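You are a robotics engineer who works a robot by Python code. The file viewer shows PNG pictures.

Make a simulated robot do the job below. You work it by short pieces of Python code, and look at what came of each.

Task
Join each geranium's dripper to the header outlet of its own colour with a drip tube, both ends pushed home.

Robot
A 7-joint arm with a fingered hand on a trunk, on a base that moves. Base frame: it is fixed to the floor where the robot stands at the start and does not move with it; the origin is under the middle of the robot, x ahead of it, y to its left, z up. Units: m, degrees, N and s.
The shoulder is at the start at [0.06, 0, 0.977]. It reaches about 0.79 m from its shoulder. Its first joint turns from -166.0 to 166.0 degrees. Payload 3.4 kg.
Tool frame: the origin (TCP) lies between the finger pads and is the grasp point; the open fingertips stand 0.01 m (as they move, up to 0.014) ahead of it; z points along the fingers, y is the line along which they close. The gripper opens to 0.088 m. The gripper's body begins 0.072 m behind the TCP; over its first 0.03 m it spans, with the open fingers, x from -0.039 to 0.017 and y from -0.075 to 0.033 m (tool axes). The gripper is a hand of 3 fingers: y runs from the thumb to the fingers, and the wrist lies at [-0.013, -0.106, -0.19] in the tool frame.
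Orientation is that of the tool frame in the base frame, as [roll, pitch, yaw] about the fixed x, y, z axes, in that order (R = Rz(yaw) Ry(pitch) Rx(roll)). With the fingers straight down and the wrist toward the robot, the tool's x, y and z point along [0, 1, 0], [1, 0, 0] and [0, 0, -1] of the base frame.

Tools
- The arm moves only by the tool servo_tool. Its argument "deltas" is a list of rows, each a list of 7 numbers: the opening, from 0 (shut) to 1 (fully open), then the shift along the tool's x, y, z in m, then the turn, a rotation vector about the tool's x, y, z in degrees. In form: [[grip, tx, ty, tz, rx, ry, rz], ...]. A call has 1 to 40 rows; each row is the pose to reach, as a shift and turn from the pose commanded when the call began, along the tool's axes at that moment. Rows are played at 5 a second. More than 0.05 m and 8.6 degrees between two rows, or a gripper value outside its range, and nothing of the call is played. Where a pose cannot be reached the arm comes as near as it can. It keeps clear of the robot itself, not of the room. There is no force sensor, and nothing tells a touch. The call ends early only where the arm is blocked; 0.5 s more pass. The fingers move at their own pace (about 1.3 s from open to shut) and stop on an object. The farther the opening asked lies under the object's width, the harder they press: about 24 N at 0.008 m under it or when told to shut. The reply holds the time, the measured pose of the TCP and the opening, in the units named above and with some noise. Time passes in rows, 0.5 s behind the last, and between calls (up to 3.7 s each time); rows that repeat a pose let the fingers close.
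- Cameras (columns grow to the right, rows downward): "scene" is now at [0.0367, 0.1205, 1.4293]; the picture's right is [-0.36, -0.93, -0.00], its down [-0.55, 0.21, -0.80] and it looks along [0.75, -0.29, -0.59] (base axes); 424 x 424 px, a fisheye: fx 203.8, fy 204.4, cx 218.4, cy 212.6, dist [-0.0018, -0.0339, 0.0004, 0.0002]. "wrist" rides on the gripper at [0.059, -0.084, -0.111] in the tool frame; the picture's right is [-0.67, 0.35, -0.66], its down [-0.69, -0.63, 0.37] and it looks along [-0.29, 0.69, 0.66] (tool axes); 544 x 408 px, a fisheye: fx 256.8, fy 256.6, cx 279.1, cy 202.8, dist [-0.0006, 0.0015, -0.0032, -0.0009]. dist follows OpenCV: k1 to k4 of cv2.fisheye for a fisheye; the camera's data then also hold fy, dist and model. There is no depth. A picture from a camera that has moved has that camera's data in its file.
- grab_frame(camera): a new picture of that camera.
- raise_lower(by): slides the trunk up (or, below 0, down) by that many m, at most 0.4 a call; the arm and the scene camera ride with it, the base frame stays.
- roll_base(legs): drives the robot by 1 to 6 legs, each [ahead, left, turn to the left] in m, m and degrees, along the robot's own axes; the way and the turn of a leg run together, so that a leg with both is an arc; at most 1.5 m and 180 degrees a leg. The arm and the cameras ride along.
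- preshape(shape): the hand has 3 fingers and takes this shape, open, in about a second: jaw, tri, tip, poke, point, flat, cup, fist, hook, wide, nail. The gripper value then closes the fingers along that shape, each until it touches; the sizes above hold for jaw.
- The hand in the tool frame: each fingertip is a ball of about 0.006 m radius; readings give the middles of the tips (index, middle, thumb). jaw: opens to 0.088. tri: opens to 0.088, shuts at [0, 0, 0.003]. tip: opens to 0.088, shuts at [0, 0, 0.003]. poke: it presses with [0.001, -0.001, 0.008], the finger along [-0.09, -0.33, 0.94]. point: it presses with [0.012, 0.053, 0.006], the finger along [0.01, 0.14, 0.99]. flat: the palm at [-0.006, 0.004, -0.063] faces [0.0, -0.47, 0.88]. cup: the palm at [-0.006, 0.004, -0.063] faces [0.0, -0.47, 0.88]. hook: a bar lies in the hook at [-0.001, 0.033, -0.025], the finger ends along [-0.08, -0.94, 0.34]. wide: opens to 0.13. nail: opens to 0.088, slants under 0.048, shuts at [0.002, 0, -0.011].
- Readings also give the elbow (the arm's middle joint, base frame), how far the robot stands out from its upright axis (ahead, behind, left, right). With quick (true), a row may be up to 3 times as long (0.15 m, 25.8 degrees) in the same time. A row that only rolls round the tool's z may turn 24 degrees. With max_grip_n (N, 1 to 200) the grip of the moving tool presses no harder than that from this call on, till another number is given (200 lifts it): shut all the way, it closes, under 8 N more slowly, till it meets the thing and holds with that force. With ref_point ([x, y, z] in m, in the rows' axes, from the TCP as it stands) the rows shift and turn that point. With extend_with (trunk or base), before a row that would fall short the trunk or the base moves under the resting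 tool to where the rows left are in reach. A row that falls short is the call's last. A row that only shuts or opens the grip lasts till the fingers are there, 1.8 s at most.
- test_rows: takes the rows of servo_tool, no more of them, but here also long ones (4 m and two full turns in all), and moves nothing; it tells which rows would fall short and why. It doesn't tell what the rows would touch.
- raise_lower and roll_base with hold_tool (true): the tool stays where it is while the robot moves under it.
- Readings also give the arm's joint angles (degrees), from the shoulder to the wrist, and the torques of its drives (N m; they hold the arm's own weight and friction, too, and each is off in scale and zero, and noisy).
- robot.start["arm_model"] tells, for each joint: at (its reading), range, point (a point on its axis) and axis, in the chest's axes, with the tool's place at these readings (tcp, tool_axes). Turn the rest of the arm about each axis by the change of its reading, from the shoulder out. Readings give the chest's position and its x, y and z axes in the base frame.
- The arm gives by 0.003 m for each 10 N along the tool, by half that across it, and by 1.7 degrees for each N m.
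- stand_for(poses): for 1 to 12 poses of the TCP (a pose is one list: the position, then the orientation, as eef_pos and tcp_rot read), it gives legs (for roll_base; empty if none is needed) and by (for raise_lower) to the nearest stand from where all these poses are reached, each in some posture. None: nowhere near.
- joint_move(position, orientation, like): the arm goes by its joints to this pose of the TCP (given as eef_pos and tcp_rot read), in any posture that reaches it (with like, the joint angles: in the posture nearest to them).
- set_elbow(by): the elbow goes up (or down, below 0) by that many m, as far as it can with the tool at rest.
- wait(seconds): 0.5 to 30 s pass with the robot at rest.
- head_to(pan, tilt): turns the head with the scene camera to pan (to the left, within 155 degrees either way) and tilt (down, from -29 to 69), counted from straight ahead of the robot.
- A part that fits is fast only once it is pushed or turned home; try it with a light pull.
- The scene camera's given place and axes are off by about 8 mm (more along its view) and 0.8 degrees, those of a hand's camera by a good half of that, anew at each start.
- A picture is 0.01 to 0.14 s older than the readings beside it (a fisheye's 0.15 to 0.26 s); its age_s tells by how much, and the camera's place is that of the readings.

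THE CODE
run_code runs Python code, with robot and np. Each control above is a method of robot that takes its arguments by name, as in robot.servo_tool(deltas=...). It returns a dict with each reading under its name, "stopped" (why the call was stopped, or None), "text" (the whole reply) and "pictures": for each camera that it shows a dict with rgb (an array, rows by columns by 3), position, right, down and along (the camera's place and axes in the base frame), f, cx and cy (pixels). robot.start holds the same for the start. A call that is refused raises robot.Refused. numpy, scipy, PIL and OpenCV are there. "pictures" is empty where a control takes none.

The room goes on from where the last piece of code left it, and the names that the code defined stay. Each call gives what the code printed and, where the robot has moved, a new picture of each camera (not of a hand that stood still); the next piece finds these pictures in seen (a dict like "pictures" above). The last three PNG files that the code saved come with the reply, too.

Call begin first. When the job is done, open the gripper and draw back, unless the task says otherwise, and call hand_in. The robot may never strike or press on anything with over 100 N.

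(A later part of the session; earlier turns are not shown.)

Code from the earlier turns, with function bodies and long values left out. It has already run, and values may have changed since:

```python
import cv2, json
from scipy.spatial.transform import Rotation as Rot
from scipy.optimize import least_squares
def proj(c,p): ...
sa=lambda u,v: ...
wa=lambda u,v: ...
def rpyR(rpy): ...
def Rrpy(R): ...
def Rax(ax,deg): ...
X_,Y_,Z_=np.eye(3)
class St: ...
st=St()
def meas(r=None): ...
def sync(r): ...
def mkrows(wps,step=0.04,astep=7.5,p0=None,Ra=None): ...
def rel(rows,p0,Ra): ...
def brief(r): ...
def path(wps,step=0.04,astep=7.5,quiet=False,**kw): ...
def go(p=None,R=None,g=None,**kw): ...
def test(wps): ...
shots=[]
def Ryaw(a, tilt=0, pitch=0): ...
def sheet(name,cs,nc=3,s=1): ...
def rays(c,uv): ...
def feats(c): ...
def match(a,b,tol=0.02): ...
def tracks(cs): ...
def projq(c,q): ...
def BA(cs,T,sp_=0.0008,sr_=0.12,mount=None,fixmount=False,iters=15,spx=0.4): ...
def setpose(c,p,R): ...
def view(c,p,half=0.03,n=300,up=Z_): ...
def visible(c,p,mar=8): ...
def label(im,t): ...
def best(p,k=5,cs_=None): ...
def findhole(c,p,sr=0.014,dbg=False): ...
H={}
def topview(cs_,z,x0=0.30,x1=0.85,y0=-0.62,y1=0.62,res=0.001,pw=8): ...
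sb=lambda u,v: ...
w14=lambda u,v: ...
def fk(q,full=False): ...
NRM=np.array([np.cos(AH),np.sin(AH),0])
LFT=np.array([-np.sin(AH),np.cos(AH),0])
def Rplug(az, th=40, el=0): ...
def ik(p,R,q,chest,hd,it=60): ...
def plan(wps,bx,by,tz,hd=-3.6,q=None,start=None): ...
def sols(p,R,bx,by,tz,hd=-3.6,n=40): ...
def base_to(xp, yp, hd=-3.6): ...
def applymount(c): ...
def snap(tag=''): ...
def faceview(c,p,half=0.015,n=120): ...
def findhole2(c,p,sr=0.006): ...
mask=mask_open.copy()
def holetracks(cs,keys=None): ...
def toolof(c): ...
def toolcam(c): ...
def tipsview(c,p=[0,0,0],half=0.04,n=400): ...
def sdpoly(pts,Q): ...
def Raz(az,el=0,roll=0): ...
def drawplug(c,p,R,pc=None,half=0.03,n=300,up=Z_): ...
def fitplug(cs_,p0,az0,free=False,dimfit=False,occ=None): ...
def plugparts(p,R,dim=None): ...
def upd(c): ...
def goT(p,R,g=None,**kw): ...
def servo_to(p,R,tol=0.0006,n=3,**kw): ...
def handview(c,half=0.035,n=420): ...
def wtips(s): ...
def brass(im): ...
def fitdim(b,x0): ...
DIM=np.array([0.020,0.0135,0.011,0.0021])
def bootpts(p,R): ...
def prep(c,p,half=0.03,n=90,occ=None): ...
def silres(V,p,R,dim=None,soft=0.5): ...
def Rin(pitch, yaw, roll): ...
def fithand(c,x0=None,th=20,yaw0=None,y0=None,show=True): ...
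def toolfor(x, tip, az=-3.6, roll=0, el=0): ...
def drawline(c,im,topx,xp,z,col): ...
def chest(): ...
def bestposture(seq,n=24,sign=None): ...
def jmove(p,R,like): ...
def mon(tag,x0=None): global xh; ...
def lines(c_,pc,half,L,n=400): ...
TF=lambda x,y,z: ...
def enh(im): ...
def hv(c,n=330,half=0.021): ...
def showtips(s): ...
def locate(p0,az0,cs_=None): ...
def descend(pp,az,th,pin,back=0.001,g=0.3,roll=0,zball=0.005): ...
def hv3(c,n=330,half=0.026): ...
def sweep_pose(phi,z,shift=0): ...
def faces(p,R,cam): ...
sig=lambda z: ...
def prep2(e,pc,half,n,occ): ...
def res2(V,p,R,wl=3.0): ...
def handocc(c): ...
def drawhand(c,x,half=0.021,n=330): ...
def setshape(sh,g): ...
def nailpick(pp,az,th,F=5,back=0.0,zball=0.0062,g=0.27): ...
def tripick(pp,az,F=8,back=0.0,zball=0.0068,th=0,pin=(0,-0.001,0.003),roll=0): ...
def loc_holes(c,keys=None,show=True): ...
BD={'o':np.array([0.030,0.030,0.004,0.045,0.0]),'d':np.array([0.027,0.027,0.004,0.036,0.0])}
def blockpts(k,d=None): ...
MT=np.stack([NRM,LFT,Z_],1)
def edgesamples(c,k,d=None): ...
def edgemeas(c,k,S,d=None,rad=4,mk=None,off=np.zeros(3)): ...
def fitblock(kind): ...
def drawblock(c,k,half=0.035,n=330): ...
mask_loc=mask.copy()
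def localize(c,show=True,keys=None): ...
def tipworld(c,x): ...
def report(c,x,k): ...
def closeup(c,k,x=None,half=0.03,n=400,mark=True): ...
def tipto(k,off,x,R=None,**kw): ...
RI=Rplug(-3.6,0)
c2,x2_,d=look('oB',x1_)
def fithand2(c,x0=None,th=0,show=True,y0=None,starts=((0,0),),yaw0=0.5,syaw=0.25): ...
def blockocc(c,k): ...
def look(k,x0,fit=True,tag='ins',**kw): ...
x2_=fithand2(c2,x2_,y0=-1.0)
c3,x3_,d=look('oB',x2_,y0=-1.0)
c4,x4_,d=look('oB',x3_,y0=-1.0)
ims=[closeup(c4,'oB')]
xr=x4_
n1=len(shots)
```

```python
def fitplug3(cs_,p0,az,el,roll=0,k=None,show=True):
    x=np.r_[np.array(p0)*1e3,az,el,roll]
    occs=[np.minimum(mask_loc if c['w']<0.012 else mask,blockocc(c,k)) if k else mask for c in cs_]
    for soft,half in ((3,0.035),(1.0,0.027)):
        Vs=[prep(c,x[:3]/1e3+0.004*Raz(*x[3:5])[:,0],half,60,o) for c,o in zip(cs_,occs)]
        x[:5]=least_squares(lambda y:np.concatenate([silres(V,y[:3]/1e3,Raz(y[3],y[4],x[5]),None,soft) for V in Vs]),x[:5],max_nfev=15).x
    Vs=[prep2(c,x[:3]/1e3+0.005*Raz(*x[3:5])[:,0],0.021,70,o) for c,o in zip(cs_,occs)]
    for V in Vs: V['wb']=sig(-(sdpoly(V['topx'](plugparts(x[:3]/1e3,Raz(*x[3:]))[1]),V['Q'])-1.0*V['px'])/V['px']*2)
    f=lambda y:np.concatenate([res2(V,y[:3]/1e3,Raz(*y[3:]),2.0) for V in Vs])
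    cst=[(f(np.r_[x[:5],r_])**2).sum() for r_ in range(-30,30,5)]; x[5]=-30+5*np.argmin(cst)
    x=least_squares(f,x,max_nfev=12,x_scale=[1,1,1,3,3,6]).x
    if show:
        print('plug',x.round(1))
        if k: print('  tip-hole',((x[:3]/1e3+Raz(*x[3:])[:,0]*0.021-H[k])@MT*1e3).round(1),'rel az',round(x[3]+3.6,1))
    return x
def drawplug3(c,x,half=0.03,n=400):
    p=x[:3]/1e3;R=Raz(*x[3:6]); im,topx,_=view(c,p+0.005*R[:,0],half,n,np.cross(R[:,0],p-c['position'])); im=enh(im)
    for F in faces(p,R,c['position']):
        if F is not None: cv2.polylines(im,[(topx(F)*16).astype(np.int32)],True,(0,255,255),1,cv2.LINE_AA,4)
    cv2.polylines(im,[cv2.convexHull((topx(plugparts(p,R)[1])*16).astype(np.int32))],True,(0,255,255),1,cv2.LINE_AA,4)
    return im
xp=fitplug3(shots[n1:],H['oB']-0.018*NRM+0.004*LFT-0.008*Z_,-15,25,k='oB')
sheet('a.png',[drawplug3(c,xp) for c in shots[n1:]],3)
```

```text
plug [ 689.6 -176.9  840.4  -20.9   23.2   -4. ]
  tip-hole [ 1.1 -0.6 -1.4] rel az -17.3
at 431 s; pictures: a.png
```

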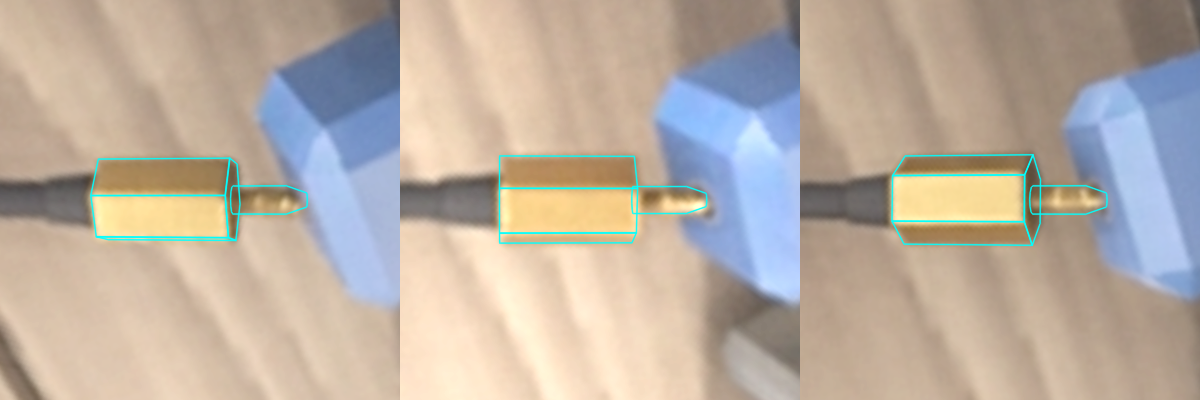

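```python
def Rgrasp(az,el,roll,th):
    return Raz(az,el,roll)@np.diag([1,-1,-1.])@Rax(Y_,th)
print(np.abs(Rgrasp(10,0,0,20)-Rplug(10,20)).max())
pp=xp[:3]/1e3; Rg=Rgrasp(xp[3],xp[4],xp[5]+30,10); ap=Raz(*xp[3:])[:,0]
pin=np.array([0,-0.0007,0.003]); pg=pp-0.0005*ap-Rg@pin
rr=test([(pg-0.03*Rg[:,2],Rg),(pg,Rg)])
def servoL(p,R,n=3,tol=0.0006,keys=None,**kw):
    for i in range(n):
        goT(p,R,quiet=True,**kw); c=snap('servo'); localize(c,False,keys); upd(c); pt,Rt=toolof(c)
        print('  servo err',np.round((pt-p)@MT*1e3,1),np.round(np.degrees(Rot.from_matrix(Rt@R.T).as_rotvec()),2))
        if np.linalg.norm(pt-p)<tol: break
    return c
go(H['oB']-0.05*NRM+[0,0,0.04],Rg,0.3,quiet=True)
servoL(pg-0.02*Rg[:,2],Rg,n=1)
s0=servoL(pg,Rg,n=4,step=0.005); showtips(s0)
sheet('a.png',[drawplug3(s0,xp),hv3(s0,400)],2)
```

```text
1.1102230246251565e-16
every row is in reach
fingertips at the last pose, as now bent (base frame): [[0.692, -0.197, 0.833], [0.68, -0.191, 0.826], [0.692, -0.159, 0.846]]
  servo err [1.2 1.7 1.9] [-0.3   0.2   0.02]
  servo err [-0.4  0.3  0.1] [ 0.1   0.06 -0.02]
servo w 0.0245 tool [[7.3, 19.1, 4.1], [-8.1, 19.2, 3.1], [-0.4, -19.7, 3.1]] wz [35.0, 27.6, 47.4]
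at 435 s; pictures: scene, wrist, a.png
```

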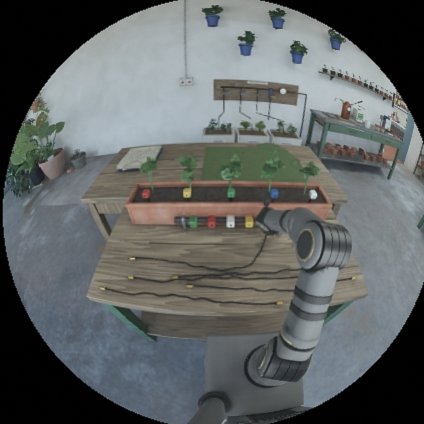

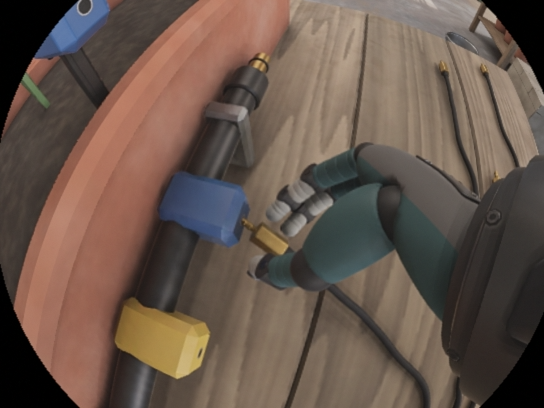

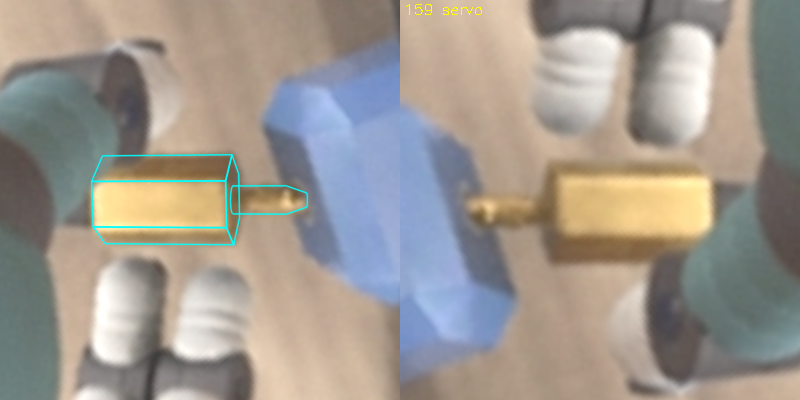

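```python
seq=[]
go(g=0.17,quiet=True)
path([(st.p,st.R,0.0)]*3,max_grip_n=8,quiet=True); a=snap('grip'); showtips(a); seq.append(a)
robot.wait(seconds=5); a=snap('wait'); showtips(a); seq.append(a)
path([(st.p,st.R,0.0)]*3,max_grip_n=16,quiet=True); a=snap('16N'); showtips(a); seq.append(a)
robot.wait(seconds=5); a=snap('wait'); showtips(a); seq.append(a)
sheet('a.png',[hv3(s,400) for s in seq],4)
```

```text
grip w 0.0056 tool [[7.8, 8.0, 4.2], [-6.5, 9.1, 2.9], [-0.4, -11.5, 3.6]] wz [38.9, 31.8, 42.9]
wait w 0.0065 tool [[6.9, 8.9, 3.6], [-6.5, 9.1, 2.9], [0.2, -11.2, 2.1]] wz [38.5, 31.8, 44.2]
16N w 0.0059 tool [[8.3, 8.8, 3.3], [-8.1, 8.5, 2.9], [0.2, -11.2, 2.1]] wz [39.5, 31.2, 44.2]
wait w 0.0045 tool [[6.8, 7.5, 4.2], [-6.6, 9.4, 4.8], [0.2, -11.2, 2.1]] wz [38.6, 30.2, 44.2]
at 450 s; pictures: scene, wrist, a.png
```

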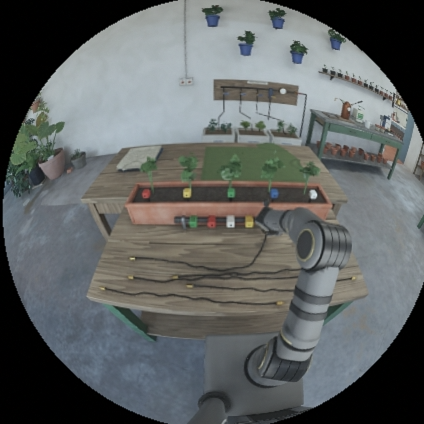

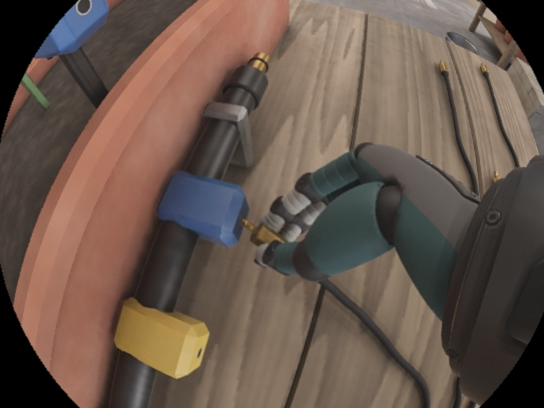

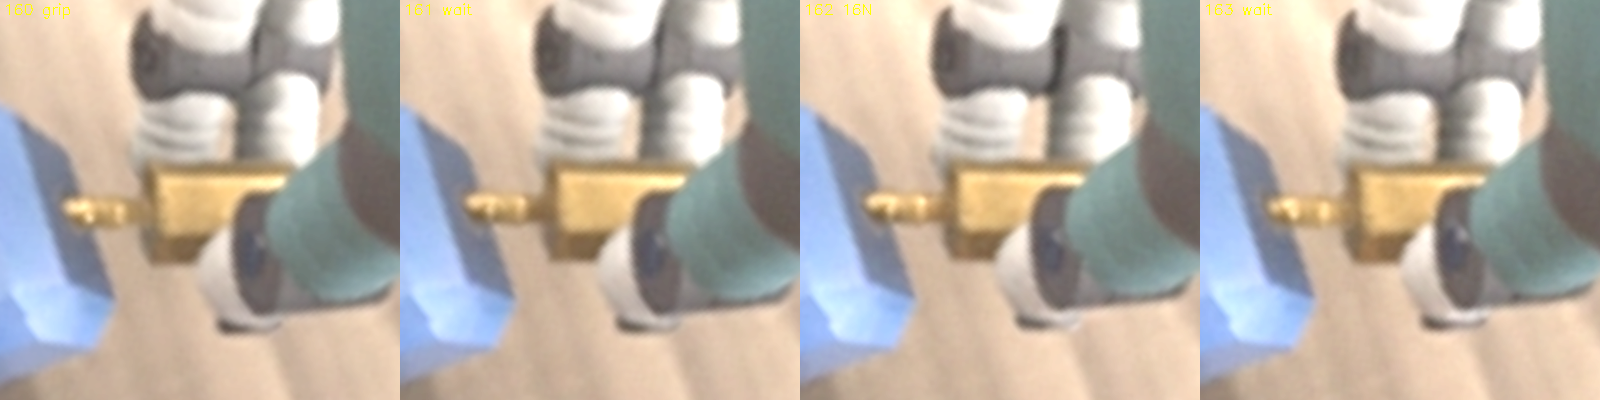

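```python
def fithand2(c,x0=None,th=0,show=True,y0=None,starts=((0,0),),yaw0=0.5,syaw=0.25,roll0=30):
    e=toolcam(c); occ=handocc(c)
    if c.get('occ') is not None: occ=np.minimum(occ,c['occ'])
    T_=c['tips']*1e3; nail=T_[2,2]<-5 or T_[1,2]<-20
    mid=(T_[0]+T_[2])/2 if nail else (T_[0]+T_[1])/4+T_[2]/2
    if y0 is None: y0=mid[1]
    x=np.r_[mid+[0,0,1],th,0,roll0] if x0 is None else np.array(x0,float)
    V=prep(e,x[:3]/1e3+0.005*Rin(*x[3:])[:,0],0.026,52,occ)
    x=least_squares(lambda y:np.r_[silres(V,y[:3]/1e3,Rin(*y[3:]),None,1.2),(y[1]-y0)/0.2,(y[4]-yaw0)/0.5,(y[5]-roll0)/3],x,max_nfev=12).x
    V=prep2(e,x[:3]/1e3+0.005*Rin(*x[3:])[:,0],0.021,84,occ)
    V['wb']=sig(-(sdpoly(V['topx'](plugparts(x[:3]/1e3,Rin(*x[3:]))[1]),V['Q'])-1.0*V['px'])/V['px']*2)
    f=lambda y:np.r_[res2(V,y[:3]/1e3,Rin(*y[3:]),2.0),(y[1]-y0)/0.1,(y[4]-yaw0)/syaw,(y[5]-roll0)/5]
    S=[least_squares(f,x+[0,0,0,dp,dy,0],max_nfev=15,x_scale=[1,1,1,3,3,6]) for dp,dy in starts]
    s=min(S,key=lambda s:s.cost); x=s.x
    R=Rin(*x[3:]); tip=x[:3]+R[:,0]*(DIM[0]/2+DIM[2])*1e3
    if show: print('',c['id'],'c',x[:3].round(1),'pitch,yaw,roll',x[3:].round(1),'tip',tip.round(1),'mid',mid.round(1),'cost',[round(float(s.cost),1) for s in S])
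    return x
x0=np.array([0.5,-1.3,3,10,0,30.])
c1,x1_,d=look('oB',x0,y0=-1.3,yaw0=-1)
go(st.p-0.008*ap,step=0.003,quiet=True)
p,RI=toolfor(x1_,H['oB']-0.012*NRM,roll=22)
goT(p,RI,step=0.006,astep=3); c2,x2_,d=look('oB',x1_,y0=-1.3,yaw0=-1)
sheet('a.png',[drawhand(c1,x1_,n=400),drawhand(c2,x2_,n=400),closeup(c2,'oB')],3)
```

```text
loc {'oY': 50, 'oB': 27, 'dB': 40} corr [-0.33  0.37  0.54 -0.03 -0.02  0.07] sd [0.18 0.21 0.12] med 0.12
 164 c [ 0.2 -1.3  2.8] pitch,yaw,roll [ 6.7 -1.  39.1] tip [21.  -1.6  5.3] mid [ 0.2 -1.4  3.3] cost [36.1]
 tip-hole (ax,left,up) [-0.5  0.2 -0.2] plug az,el [-18.   26.5]
   w 0.0045 tips [[6.8, 7.5, 4.2], [-6.6, 9.4, 4.8], [0.2, -11.2, 2.1]] tq [-0.34, -10.23, 1.24, -4.09, -0.23, 0.09, -0.03]
t 454.3 pos [ 0.6719 -0.1835  0.8517] rpy [-158.0, -6.1, -6.9] w 0.0045 err mm [-0.3 -0.2 -1.5] deg [-0.1  0.  -0.1] q [26.7, 46.3, 35.3, 74.4, 135.7, -66.4, -68.1] stop None
 loc {'oW': 15, 'oY': 52, 'oB': 49, 'dG': 0} corr [-0.22 -0.05  0.47  0.    0.02  0.  ] sd [0.19 0.22 0.18] med 0.07
 165 c [ 0.8 -1.3  3.6] pitch,yaw,roll [-0.5 -0.9 38.2] tip [21.8 -1.6  3.4] mid [ 0.2 -1.4  3.3] cost [47.0]
 tip-hole (ax,left,up) [-11.8  -1.4   1.6] plug az,el [-2.7  6.8]
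   w 0.0045 tips [[6.8, 7.5, 4.2], [-6.6, 9.4, 4.8], [0.2, -11.2, 2.1]] tq [-0.23, -11.84, 2.23, -4.05, -0.2, 0.05, -0.02]
at 455 s; pictures: scene, wrist, a.png
```

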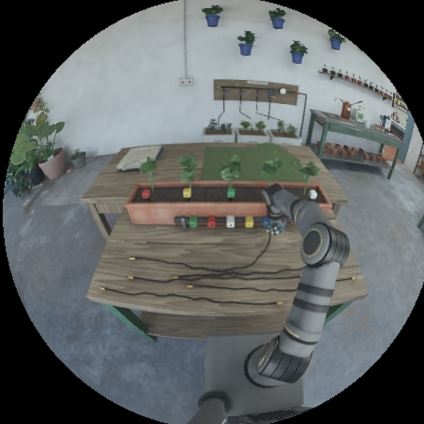

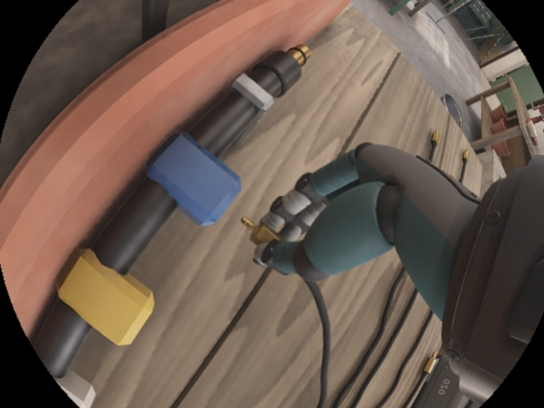

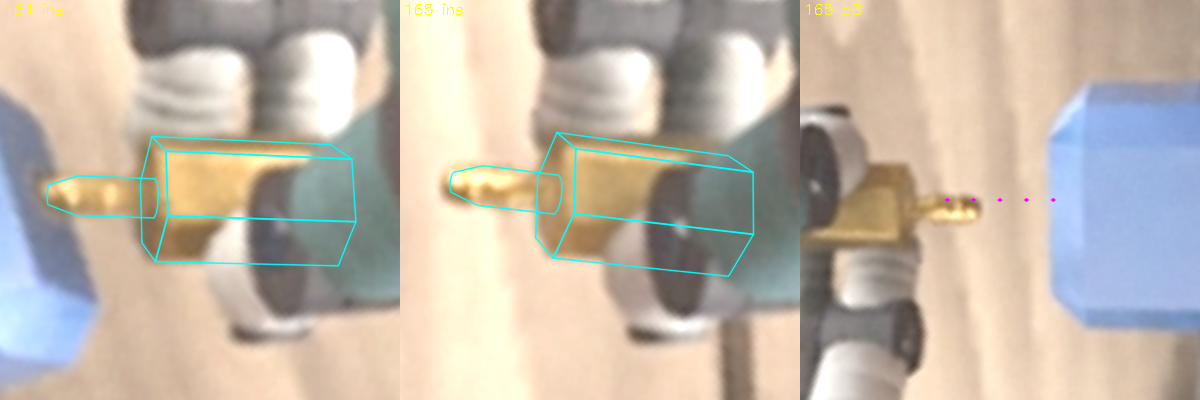

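```python
ims=[]
kw=dict(y0=-1.3,yaw0=-1,roll0=35)
c3,xr,d=look('oB',x2_,**kw)
p,RI=toolfor(xr,H['oB']-0.006*NRM,roll=22,el=2)
for off in ([-6,0,0],[-2.5,0,0],[-1,0,0]):
    tipto('oB',off,xr,RI,step=0.003); c4,xr,d=look('oB',xr,**kw)
ims.append(closeup(c4,'oB'))
if np.hypot(d[1],d[2])<1.2:
  for dep in (2,4.5,7):
    tipto('oB',[dep,0,0],xr,RI,step=0.002); c5,x5_,d=look('oB',xr,**kw); ims.append(closeup(c5,'oB'))
    print('   rigid:',end=''); report(c5,xr,'oB')
    if d[0]<dep-3: break
sheet('a.png',ims,4)
```

```text
loc {'oW': 15, 'oY': 52, 'oB': 49, 'dG': 0} corr [-0.14 -0.04  0.42  0.01  0.01 -0.  ] sd [0.19 0.22 0.18] med 0.09
 166 c [ 0.9 -1.3  3.1] pitch,yaw,roll [ 1.1 -0.9 44.9] tip [21.9 -1.6  3.5] mid [ 0.2 -1.4  3.3] cost [45.2]
 tip-hole (ax,left,up) [-11.7  -1.4   1.6] plug az,el [-2.1  5.4]
   w 0.0045 tips [[6.8, 7.5, 4.2], [-6.6, 9.4, 4.8], [0.2, -11.2, 2.1]] tq [-0.21, -11.57, 2.25, -4.14, -0.2, 0.04, -0.03]
 loc {'oW': 15, 'oY': 53, 'oB': 39, 'dG': 0} corr [ 0.16  0.39 -0.87 -0.01  0.03  0.05] sd [0.2  0.21 0.18] med 0.12
 167 c [ 0.6 -1.3  3.2] pitch,yaw,roll [ 2.8 -0.9 45.6] tip [21.6 -1.6  4.2] mid [ 0.4 -1.1  3.3] cost [44.6]
 tip-hole (ax,left,up) [-5.9  0.7 -1.3] plug az,el [0.6 0.4]
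   w 0.0046 tips [[7.9, 8.4, 4.1], [-6.6, 9.4, 4.8], [0.2, -11.2, 2.1]] tq [-0.25, -12.51, 2.27, -3.9, -0.18, 0.07, 0.0]
 loc {'oW': 13, 'oY': 53, 'oB': 35} corr [ 0.81  0.6  -0.36 -0.02  0.02  0.06] sd [0.2  0.21 0.18] med 0.12
 168 c [ 0.4 -1.3  4.7] pitch,yaw,roll [-4.8 -1.  37.6] tip [21.3 -1.7  2.9] mid [ 0.9 -1.7  3.5] cost [49.8]
 tip-hole (ax,left,up) [-2.  -0.1  1.1] plug az,el [-1.7  7.6]
   w 0.0046 tips [[7.9, 8.4, 4.1], [-5.9, 7.9, 2.9], [0.7, -11.5, 3.5]] tq [-0.29, -12.34, 2.3, -4.11, -0.16, 0.04, -0.02]
 loc {'oW': 12, 'oY': 53, 'oB': 34} corr [-0.54  0.35 -0.26 -0.01  0.02  0.03] sd [0.2  0.21 0.18] med 0.09
 169 c [ 0.2 -1.3  4.5] pitch,yaw,roll [-5.9 -1.  37.4] tip [21.1 -1.7  2.3] mid [ 0.9 -1.7  3.5] cost [46.8]
 tip-hole (ax,left,up) [-1.2 -0.4  1.2] plug az,el [-2.7  8.5]
   w 0.0047 tips [[7.9, 8.4, 4.1], [-5.9, 7.9, 2.9], [0.7, -11.5, 3.5]] tq [-0.48, -12.49, 2.52, -4.23, -0.15, 0.13, -0.01]
at 463 s; pictures: scene, wrist, a.png
```

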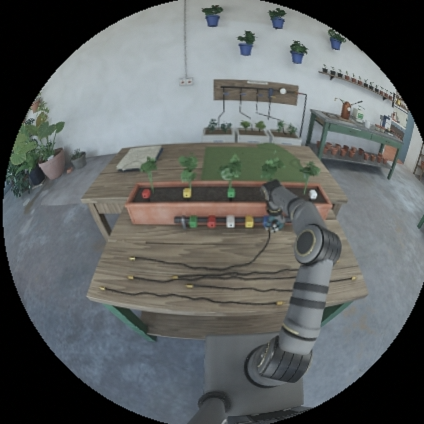

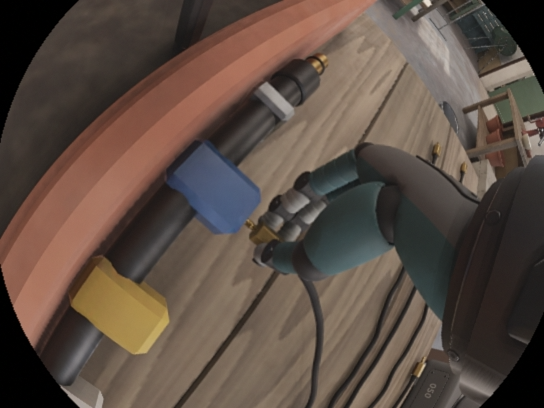

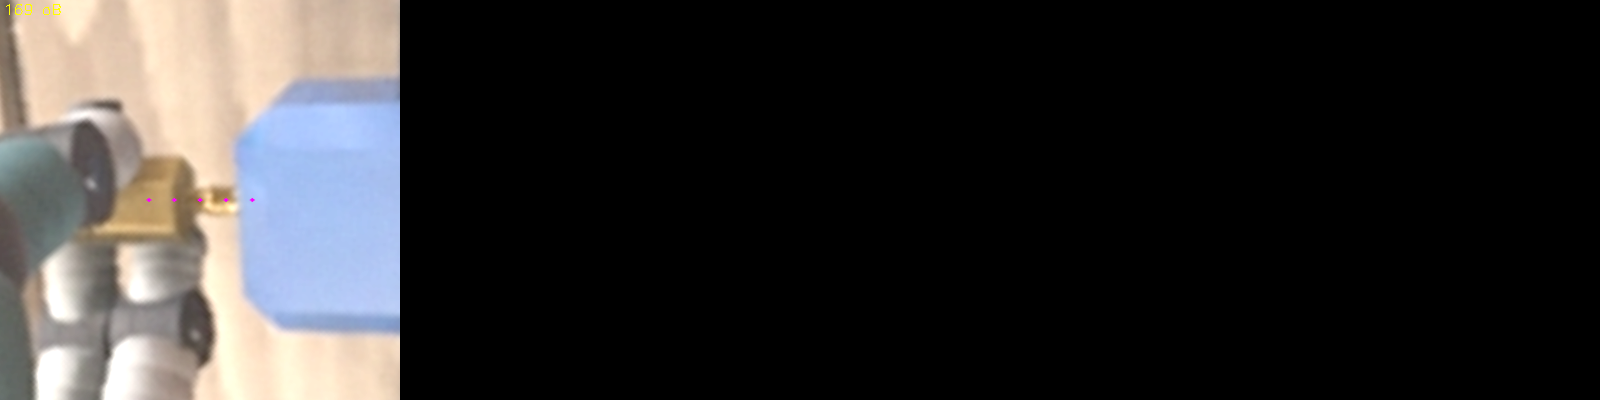

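```python
ims=[]; xr=xr.copy()
for dep,el in ((2,6),(4.5,3),(7,1)):
    p,RI=toolfor(xr,H['oB'],roll=22,el=el)
    tipto('oB',[dep,0,0],xr,RI,step=0.002,astep=1.5); c5,x5_,d=look('oB',xr,**kw); ims.append(closeup(c5,'oB'))
    print('   rigid:',end=''); report(c5,xr,'oB')
    if d[0]<dep-3: break
sheet('a.png',ims,3)
```

```text
loc {'oW': 15, 'oY': 53, 'oB': 27} corr [ 1.04  1.27  0.01 -0.01  0.01  0.04] sd [0.2  0.2  0.19] med 0.1
 170 c [-0.4 -1.3  5.2] pitch,yaw,roll [-14.5  -1.   40.6] tip [20.  -1.7 -0. ] mid [ 0.9 -1.7  3.5] cost [45.3]
 tip-hole (ax,left,up) [-0.3 -0.6  2.3] plug az,el [-3.4 13.7]
   w 0.0047 tips [[7.9, 8.4, 4.1], [-5.9, 7.9, 2.9], [0.7, -11.5, 3.5]] tq [-1.13, -12.82, 2.94, -4.51, -0.08, 0.85, 0.04]
   rigid: tip-hole (ax,left,up) [0.8 0.3 0.1] plug az,el [-0.1  5.8]
 loc {'oW': 12, 'oY': 54, 'oB': 23, 'dB': 3, 'dW': 0} corr [ 0.05  0.84 -0.68  0.   -0.01  0.03] sd [0.15 0.2  0.14] med 0.11
 171 c [-2.8 -1.3  6.9] pitch,yaw,roll [-29.9  -1.   35.8] tip [15.4 -1.7 -3.6] mid [ 0.  -1.5  3.7] cost [64.1]
 tip-hole (ax,left,up) [-1.3 -2.6  4.9] plug az,el [-9.7 25.2]
   w 0.0047 tips [[7.9, 6.8, 4.7], [-5.9, 8.9, 3.0], [-1.0, -10.9, 3.6]] tq [-1.08, -13.4, 2.7, -4.84, -0.2, 1.45, 0.16]
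   rigid: tip-hole (ax,left,up) [ 4.  -0.4 -0.8] plug az,el [-0.2  3.1]
at 465 s; pictures: scene, wrist, a.png
```

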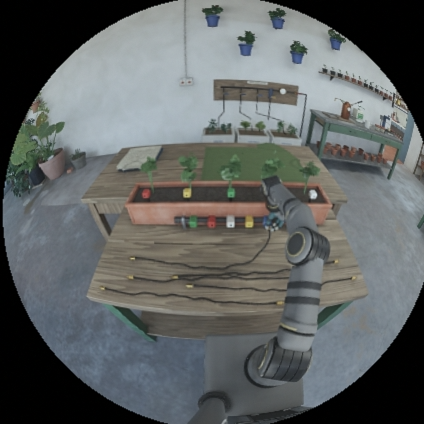

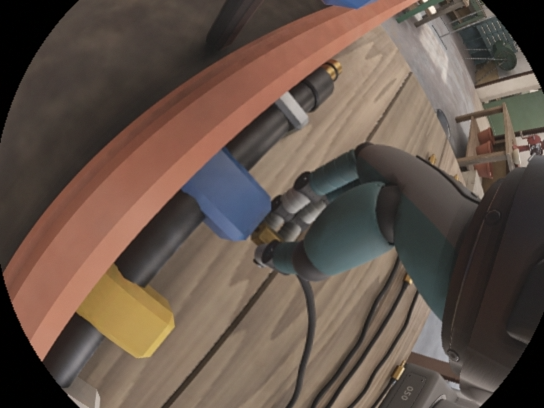

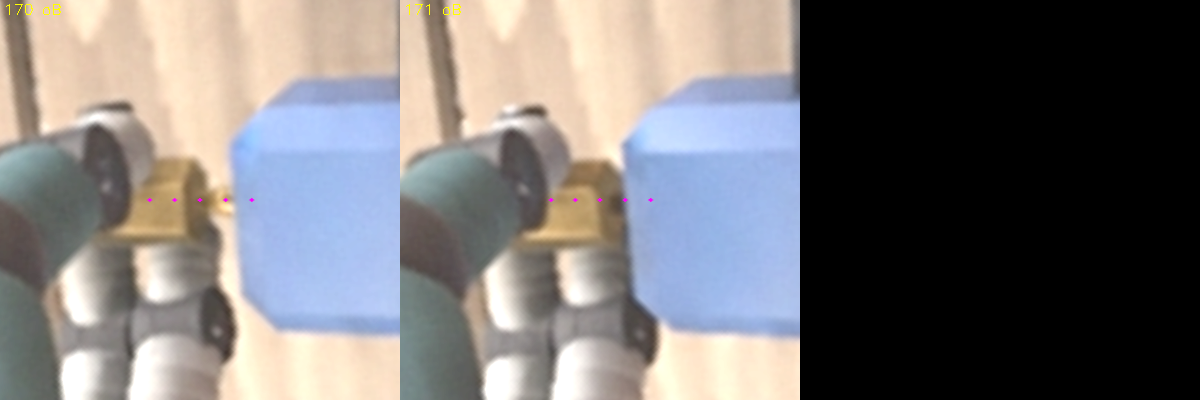

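```python
ims=[]
for dep,el in ((7.5,2),):
    p,RI=toolfor(xr,H['oB'],roll=22,el=el)
    tipto('oB',[dep,0,-0.3],xr,RI,step=0.002,astep=1.5); c5,_,d=look('oB',xr,fit=False); ims.append(closeup(c5,'oB'))
go(st.p-0.002*NRM,quiet=True)
go(g=0.3,max_grip_n=200,quiet=True); n1=len(shots)
go(st.p-0.025*st.R[:,2]-0.005*NRM,step=0.01,quiet=True)
for p,R in ((H['oB']-0.06*NRM+[0,0,0.03],Rplug(-3.6,25)),(H['oB']-0.05*NRM+[0,-0.07,0.035],Rplug(-3.6,15))):
    go(p,R); c=snap(); localize(c); upd(c); ims.append(closeup(c,'oB'))
sheet('a.png',ims,3)
xp=fitplug3(shots[n1:],H['oB']-0.014*NRM,-3.6,3,k='oB')
```

```text
loc {'oW': 12, 'oY': 55, 'oB': 22, 'dB': 31, 'dW': 0} corr [ 0.39 -0.05 -0.4   0.02 -0.03  0.1 ] sd [0.09 0.2  0.06] med 0.12
 tip-hole (ax,left,up) [ 5.3  0.2 -0.9] plug az,el [0.1 1.8]
   w 0.005 tips [[7.9, 8.2, 3.6], [-8.2, 8.9, 3.5], [-0.5, -10.9, 1.9]] tq [-1.41, -13.87, 2.81, -5.05, -0.16, 1.78, 0.19]
t 471.4 pos [ 0.6459 -0.1781  0.8788] rpy [-179.8, -25.2, -3.6] w 0.0239 err mm [-0.8  1.2 -1.2] deg [ 0.2 -0.2  0.1] q [16.0, 29.0, 26.5, 102.5, 110.0, -56.3, -30.4] stop None
 loc {'oW': 0, 'oY': 53, 'oB': 40, 'dY': 7, 'dB': 36, 'dW': 17} corr [ 1.54  1.71 -0.   -0.03 -0.04  0.05] sd [0.18 0.17 0.19] med 0.1
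t 472.9 pos [ 0.6559 -0.247   0.8837] rpy [-179.9, -14.8, -3.5] w 0.0239 err mm [-0.8  3.  -1.3] deg [0.1 0.2 0.1] q [22.7, 35.4, 26.0, 88.9, 117.3, -60.6, -53.2] stop None
 loc {'oY': 15, 'oB': 42, 'dY': 0, 'dG': 13, 'dB': 54, 'dW': 18} corr [ 0.73  0.5   1.17 -0.04  0.    0.01] sd [0.14 0.15 0.09] med 0.12
plug [ 691.2 -182.   848.2   -5.     3.2    0.9]
  tip-hole [ 5.6 -0.4 -0.7] rel az -1.4
at 473 s; pictures: scene, wrist, a.png
```

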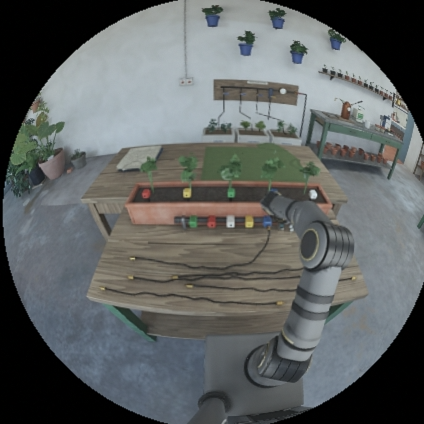

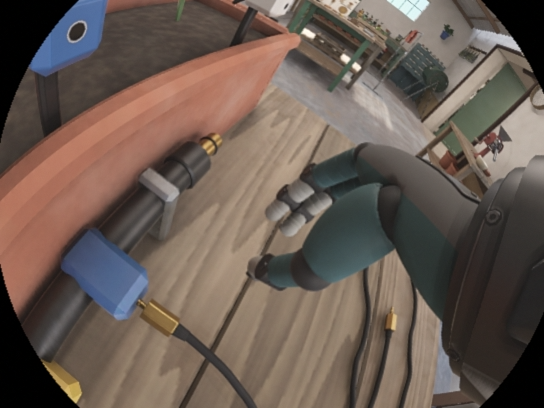

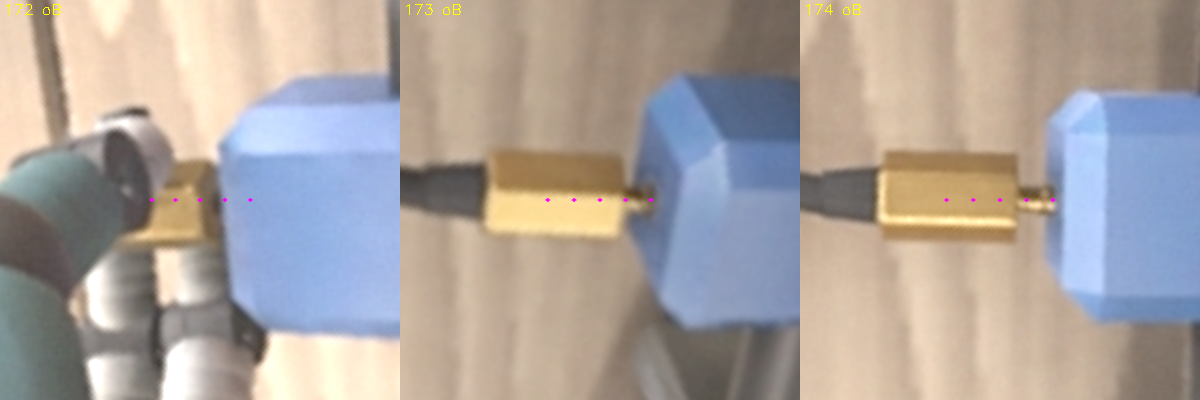

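```python
go(H['oB']-0.06*NRM+[0,-0.01,0.04],Rgrasp(-3.6,0,25,35),quiet=True); setshape('tip',0.3)
def depth(c,k,xp):
    # 1-D fit of how deep the plug sits, from the visible silhouette
    occ=np.minimum(handocc(c) if c['w']<0.015 else mask,blockocc(c,k)); R=Raz(*xp[3:6])
    d0=(xp[:3]/1e3+R[:,0]*0.021-H[k])@NRM*1e3
    V=prep(c,H[k]-0.012*NRM,0.022,70,occ)
    f=lambda y:np.r_[silres(V,H[k]+MT@np.r_[y[0],y[1],y[2]]/1e3-0.021*R[:,0],R,None,0.5),y[1]/0.2,y[2]/0.2]
    ds=np.arange(0,13.1,1); d0=ds[np.argmin([(f([d,0,0])**2).sum() for d in ds])]
    return least_squares(f,[d0,0,0],max_nfev=10).x
def pinch_rear(k,xp,roll,th=35,back=0.004,F=200):
    pp=xp[:3]/1e3; ap=Raz(*xp[3:])[:,0]; Rg=Rgrasp(xp[3],xp[4],roll,th)
    pg=pp-back*ap-Rg@np.array([0,-0.0007,0.0025])
    servoL(pg-0.02*Rg[:,2],Rg,n=1); s0=servoL(pg,Rg,n=3,step=0.005)
    go(g=0.17,quiet=True); path([(st.p,st.R,0.0)]*3,max_grip_n=F,quiet=True); a=snap('grip'); localize(a,False); showtips(a); print(st.last['joint torques'])
    return s0,a
s0,a=pinch_rear('oB',xp,xp[5]+30)
ims=[closeup(s0,'oB'),closeup(a,'oB')]; print(depth(a,'oB',xp))
for i in range(3):
    go(st.p+0.003*NRM,step=0.002,quiet=True); c=snap('push'); localize(c,False); showtips(c)
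    print('  depth',depth(c,'oB',xp).round(1),'moved',((toolof(c)[0]-toolof(a)[0])@MT*1e3).round(1),st.last['joint torques']); ims.append(closeup(c,'oB'))
sheet('a.png',ims,3)
```

```text
servo err [-0.9 -2.2  1. ] [-0.23  0.02 -0.17]
  servo err [ 2.2 -0.1  0.1] [ 0.25 -0.04 -0.16]
  servo err [ 0.1 -0.1  0.7] [0.24 0.05 0.31]
  servo err [ 0.1  0.1 -0.7] [-0.31 -0.02 -0.19]
grip w 0.006 tool [[0.8, 8.2, 3.3], [-6.9, -3.4, -48.9], [1.0, -9.2, 1.9]] wz [42.4, 79.2, 52.3]
[0.16, -9.37, 0.85, -3.65, -0.15, -0.05, -0.04]
[ 5.4124 -0.405   0.03  ]
push w 0.006 tool [[0.8, 8.2, 3.3], [-7.0, -1.5, -48.9], [-0.2, -9.7, 1.7]] wz [42.3, 78.1, 51.9]
  depth [ 5.4 -0.6  0. ] moved [ 1.  -0.3 -0.1] [-0.25, -10.26, 1.42, -5.39, -0.36, 0.82, 0.1]
push w 0.006 tool [[0.8, 8.2, 3.3], [-6.7, -1.8, -50.2], [-2.2, -9.1, 1.9]] wz [42.4, 79.5, 50.5]
  depth [ 5.5 -0.7  0. ] moved [ 2.  -0.5 -0. ] [-0.29, -11.47, 1.73, -7.58, -0.59, 1.62, 0.23]
push w 0.0059 tool [[0.8, 8.2, 3.3], [-6.7, -1.8, -50.2], [-2.2, -9.1, 1.9]] wz [42.5, 79.6, 50.6]
  depth [ 5.4 -0.6  0. ] moved [ 3.2 -0.7  0.1] [-0.2, -12.04, 1.86, -9.35, -0.75, 2.19, 0.33]
at 490 s; pictures: scene, wrist, a.png
```

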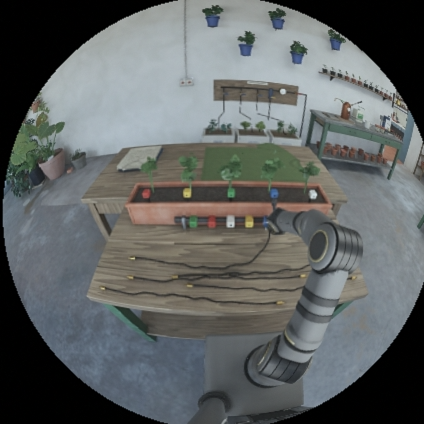

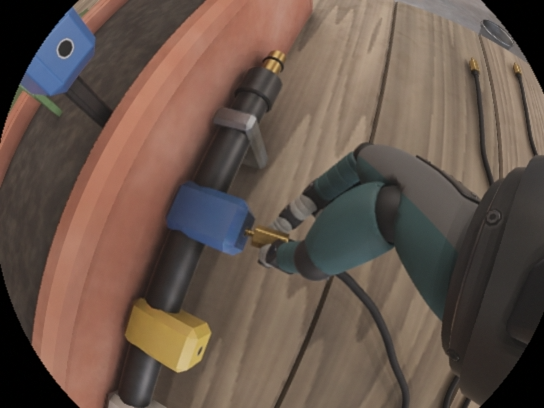

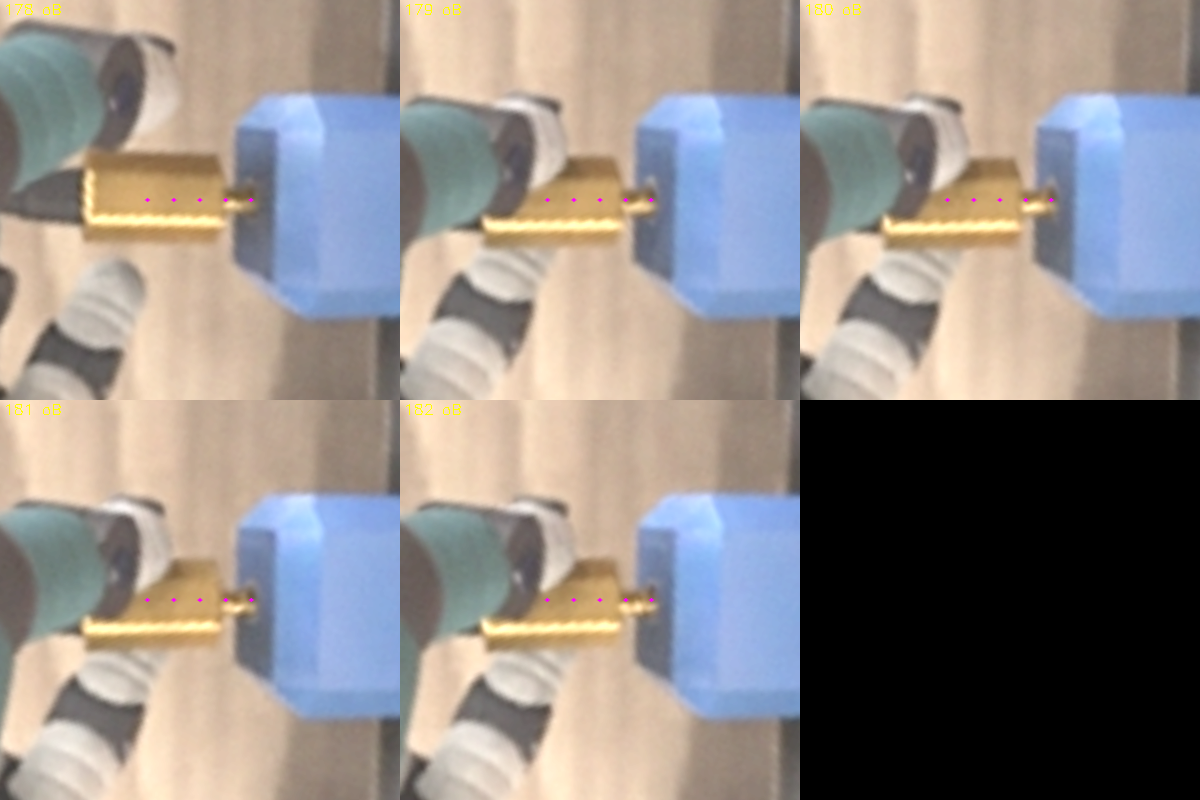

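```python
def force(tq0,r=None,pt=(0,0,0.003)):
    r=r or st.last; q=np.array(r['joint angles']); p,R,pts,axs=fk(q,True); Rb=np.array(r['chest axes']).T
    J=np.cross(axs,p+R@np.array(pt)-pts); dt=np.array(r['joint torques'])-np.array(tq0)
    w=np.array([1,1,1,1,2.5,2.5,2.5])
    F=np.linalg.lstsq(J*w[:,None],dt*w,rcond=None)[0]
    return (Rb@F)@MT,dt-J@F
tq0=[0.16,-9.37,0.85,-3.65,-0.15,-0.05,-0.04]
print(force(tq0)); brief(st.last)
```

```text
(array([16.1318, -0.9206,  0.7807]), array([ 0.095 , -0.0609, -0.0202,  0.1909, -0.0406,  0.0629,  0.0147]))
t 490.1 pos [ 0.6882 -0.1836  0.8484] rpy [-143.0, -32.4, -25.5] w 0.0059 err mm [-5.8 -0.3 -1.5] deg [-0.   0.4 -0.3] q [28.5, 33.6, 27.3, 100.9, 123.7, -26.2, -30.2] stop None
at 490 s; pictures: none, as the robot has not moved
```

```python
ims=[]
for i in range(4):
    go(st.p+0.002*NRM,step=0.002,quiet=True); c=snap('push'); localize(c,False); showtips(c); F=force(tq0)[0]; dp=depth(c,'oB',xp)
    print('  depth',dp.round(1),'moved',((toolof(c)[0]-toolof(a)[0])@MT*1e3).round(1),'F',F.round(1)); ims.append(closeup(c,'oB'))
    if F[0]>30 or dp[0]>10: break
sheet('a.png',ims,4)
```

```text
push w 0.006 tool [[0.8, 8.2, 3.3], [-6.7, -1.8, -50.2], [-2.2, -9.1, 1.9]] wz [42.3, 79.5, 50.4]
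  depth [ 5.6 -0.7  0.1] moved [ 3.7 -0.7 -0.1] F [19.3 -1.9 -0.7]
push w 0.0057 tool [[0.8, 8.2, 3.3], [-6.7, -1.8, -50.2], [-5.4, -8.5, 1.5]] wz [43.2, 80.4, 49.6]
  depth [ 5.5 -0.6  0. ] moved [ 7.3 -1.   0.8] F [14.6 -0.6 -0.1]
push w 0.0062 tool [[0.8, 8.2, 3.3], [-6.7, -1.8, -50.2], [-5.4, -8.5, 1.5]] wz [43.0, 80.3, 49.4]
  depth [ 5.6 -0.6  0.1] moved [ 8.2 -1.4  0.7] F [17.6 -1.3  0.6]
push w 0.0062 tool [[0.8, 8.2, 3.3], [-6.7, -1.8, -50.2], [-8.2, -8.8, 0.5]] wz [43.2, 80.4, 49.0]
  depth [ 5.6 -0.7  0. ] moved [10.6 -1.8  0.9] F [15.7 -0.9  0. ]
at 495 s; pictures: scene, wrist, a.png
```

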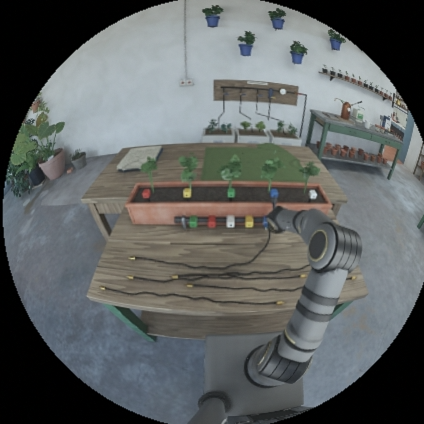

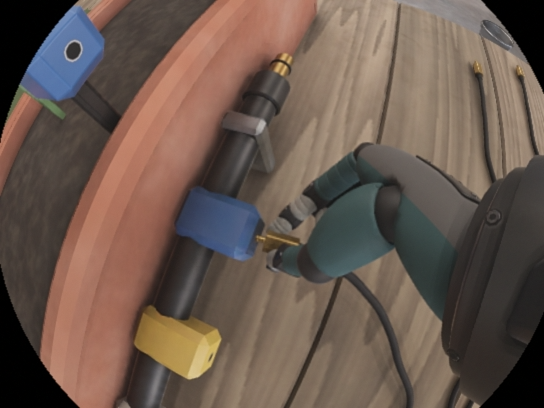

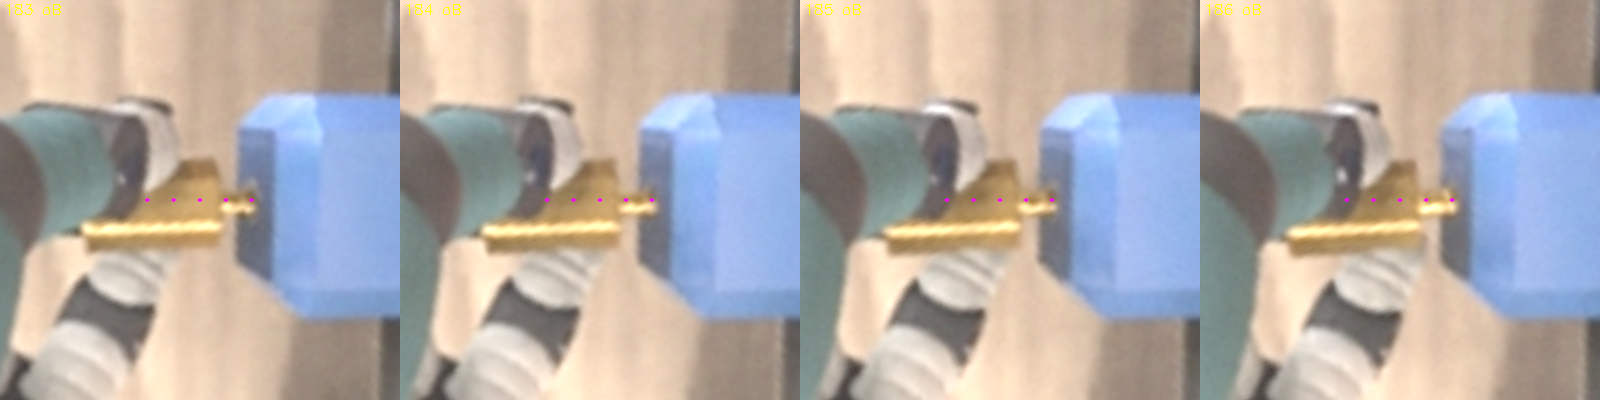

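```python
ims=[]
go(st.p-0.006*NRM,step=0.003,quiet=True)
for i in range(6):
    c=snap('pull'); localize(c,False); F=force(tq0)[0]; dp=depth(c,'oB',xp)
    print('  depth',dp.round(1),'moved',((toolof(c)[0]-toolof(a)[0])@MT*1e3).round(1),'F',F.round(1),(c['tips'][[0,2]]*1e3).round(1).tolist()); ims.append(closeup(c,'oB',n=300))
    if F[0]<-7 or dp[0]<4.6: break
    go(st.p-0.0015*NRM,step=0.002,quiet=True)
sheet('a.png',ims,3)
```

```text
depth [ 5.6 -0.7  0. ] moved [ 8.8 -1.5  0.5] F [ 7.1  1.2 -0.6] [[0.8, 8.2, 3.3], [-6.2, -9.0, 2.0]]
  depth [ 5.7 -0.7  0. ] moved [ 8.5 -1.5  0.6] F [ 5.5  1.6 -0. ] [[0.8, 8.2, 3.3], [-6.2, -9.0, 2.0]]
  depth [ 5.7 -0.6  0. ] moved [ 7.6 -1.1  0.7] F [1.7 3.1 0.5] [[0.8, 8.2, 3.3], [-5.0, -8.9, 2.0]]
  depth [ 5.6 -0.6  0. ] moved [ 7.2 -0.8  0.8] F [0.8 3.6 0.6] [[0.8, 8.2, 3.3], [-5.0, -8.9, 2.0]]
  depth [ 5.6 -0.5  0. ] moved [ 6.5 -0.5  0.6] F [-3.   3.9 -0.8] [[0.8, 8.2, 3.3], [-5.0, -8.5, 2.5]]
  depth [ 5.6 -0.5  0. ] moved [ 6.3 -0.7  0.7] F [-6.2  3.1 -1. ] [[0.8, 8.2, 3.3], [-5.0, -8.5, 2.5]]
at 501 s; pictures: scene, wrist, a.png
```

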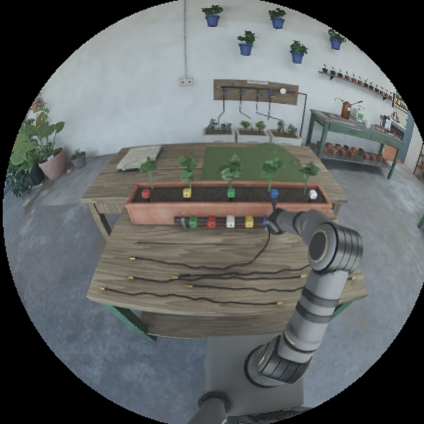

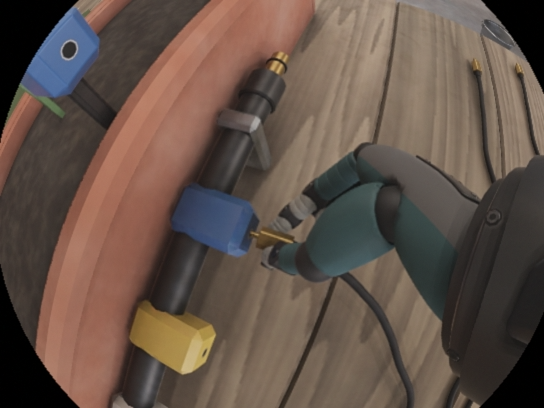

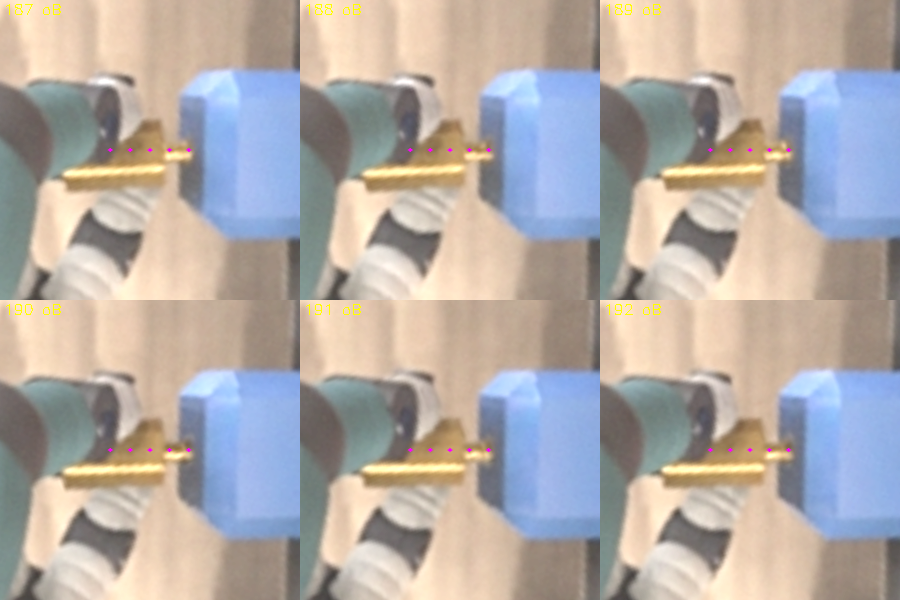

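```python
go(st.p+0.0025*NRM,quiet=True); go(g=0.3,quiet=True); go(st.p-0.025*st.R[:,2],step=0.01,quiet=True)
Rg=Rgrasp(-3.6,0,30,60); n1=len(shots)
pc=H['oB']-0.0155*NRM
rr=test([(pc-0.045*Rg[:,2],Rg),(pc-0.015*NRM,Rg)])
go(pc-0.045*Rg[:,2],Rg); c=snap(); localize(c); upd(c)
go(pc-0.045*Rg[:,2]+[0,-0.05,0.01],Rg); c=snap(); localize(c); upd(c)
xp=fitplug3(shots[n1:],pc,-3.6,2,k='oB')
sheet('a.png',[closeup(c,'oB',half=0.03) for c in shots[n1:]],2)
```

```text
every row is in reach
fingertips at the last pose, as now bent (base frame): [[0.678, -0.197, 0.837], [0.638, -0.183, 0.862], [0.679, -0.163, 0.857]]
t 505.3 pos [ 0.651  -0.1898  0.8686] rpy [-130.8, -48.4, -44.6] w 0.0274 err mm [-0.5  1.1 -0.9] deg [ 0.2  0.1 -0. ] q [13.9, 21.7, 10.6, 123.0, 56.5, -22.4, 57.4] stop None
 loc {'oY': 36, 'oB': 38, 'dG': 0, 'dB': 45, 'dW': 10} corr [ 0.37 -0.42  0.66  0.05 -0.01  0.  ] sd [0.23 0.26 0.24] med 0.11
t 506.8 pos [ 0.6507 -0.2404  0.8759] rpy [-130.8, -48.3, -44.4] w 0.0274 err mm [-0.8  0.5 -3.6] deg [0.2 0.2 0.2] q [21.1, 21.6, 9.5, 120.8, 47.3, -16.6, 60.4] stop None
 loc {'oY': 11, 'oB': 25, 'dB': 42, 'dW': 37} corr [ 1.31 -0.47  0.37  0.03 -0.01 -0.01] sd [0.23 0.24 0.24] med 0.1
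plug [ 695.6 -183.4  838.3   -3.     6.9  -19.2]
  tip-hole [ 9.9 -0.8 -9.2] rel az 0.6
at 507 s; pictures: scene, wrist, a.png
```

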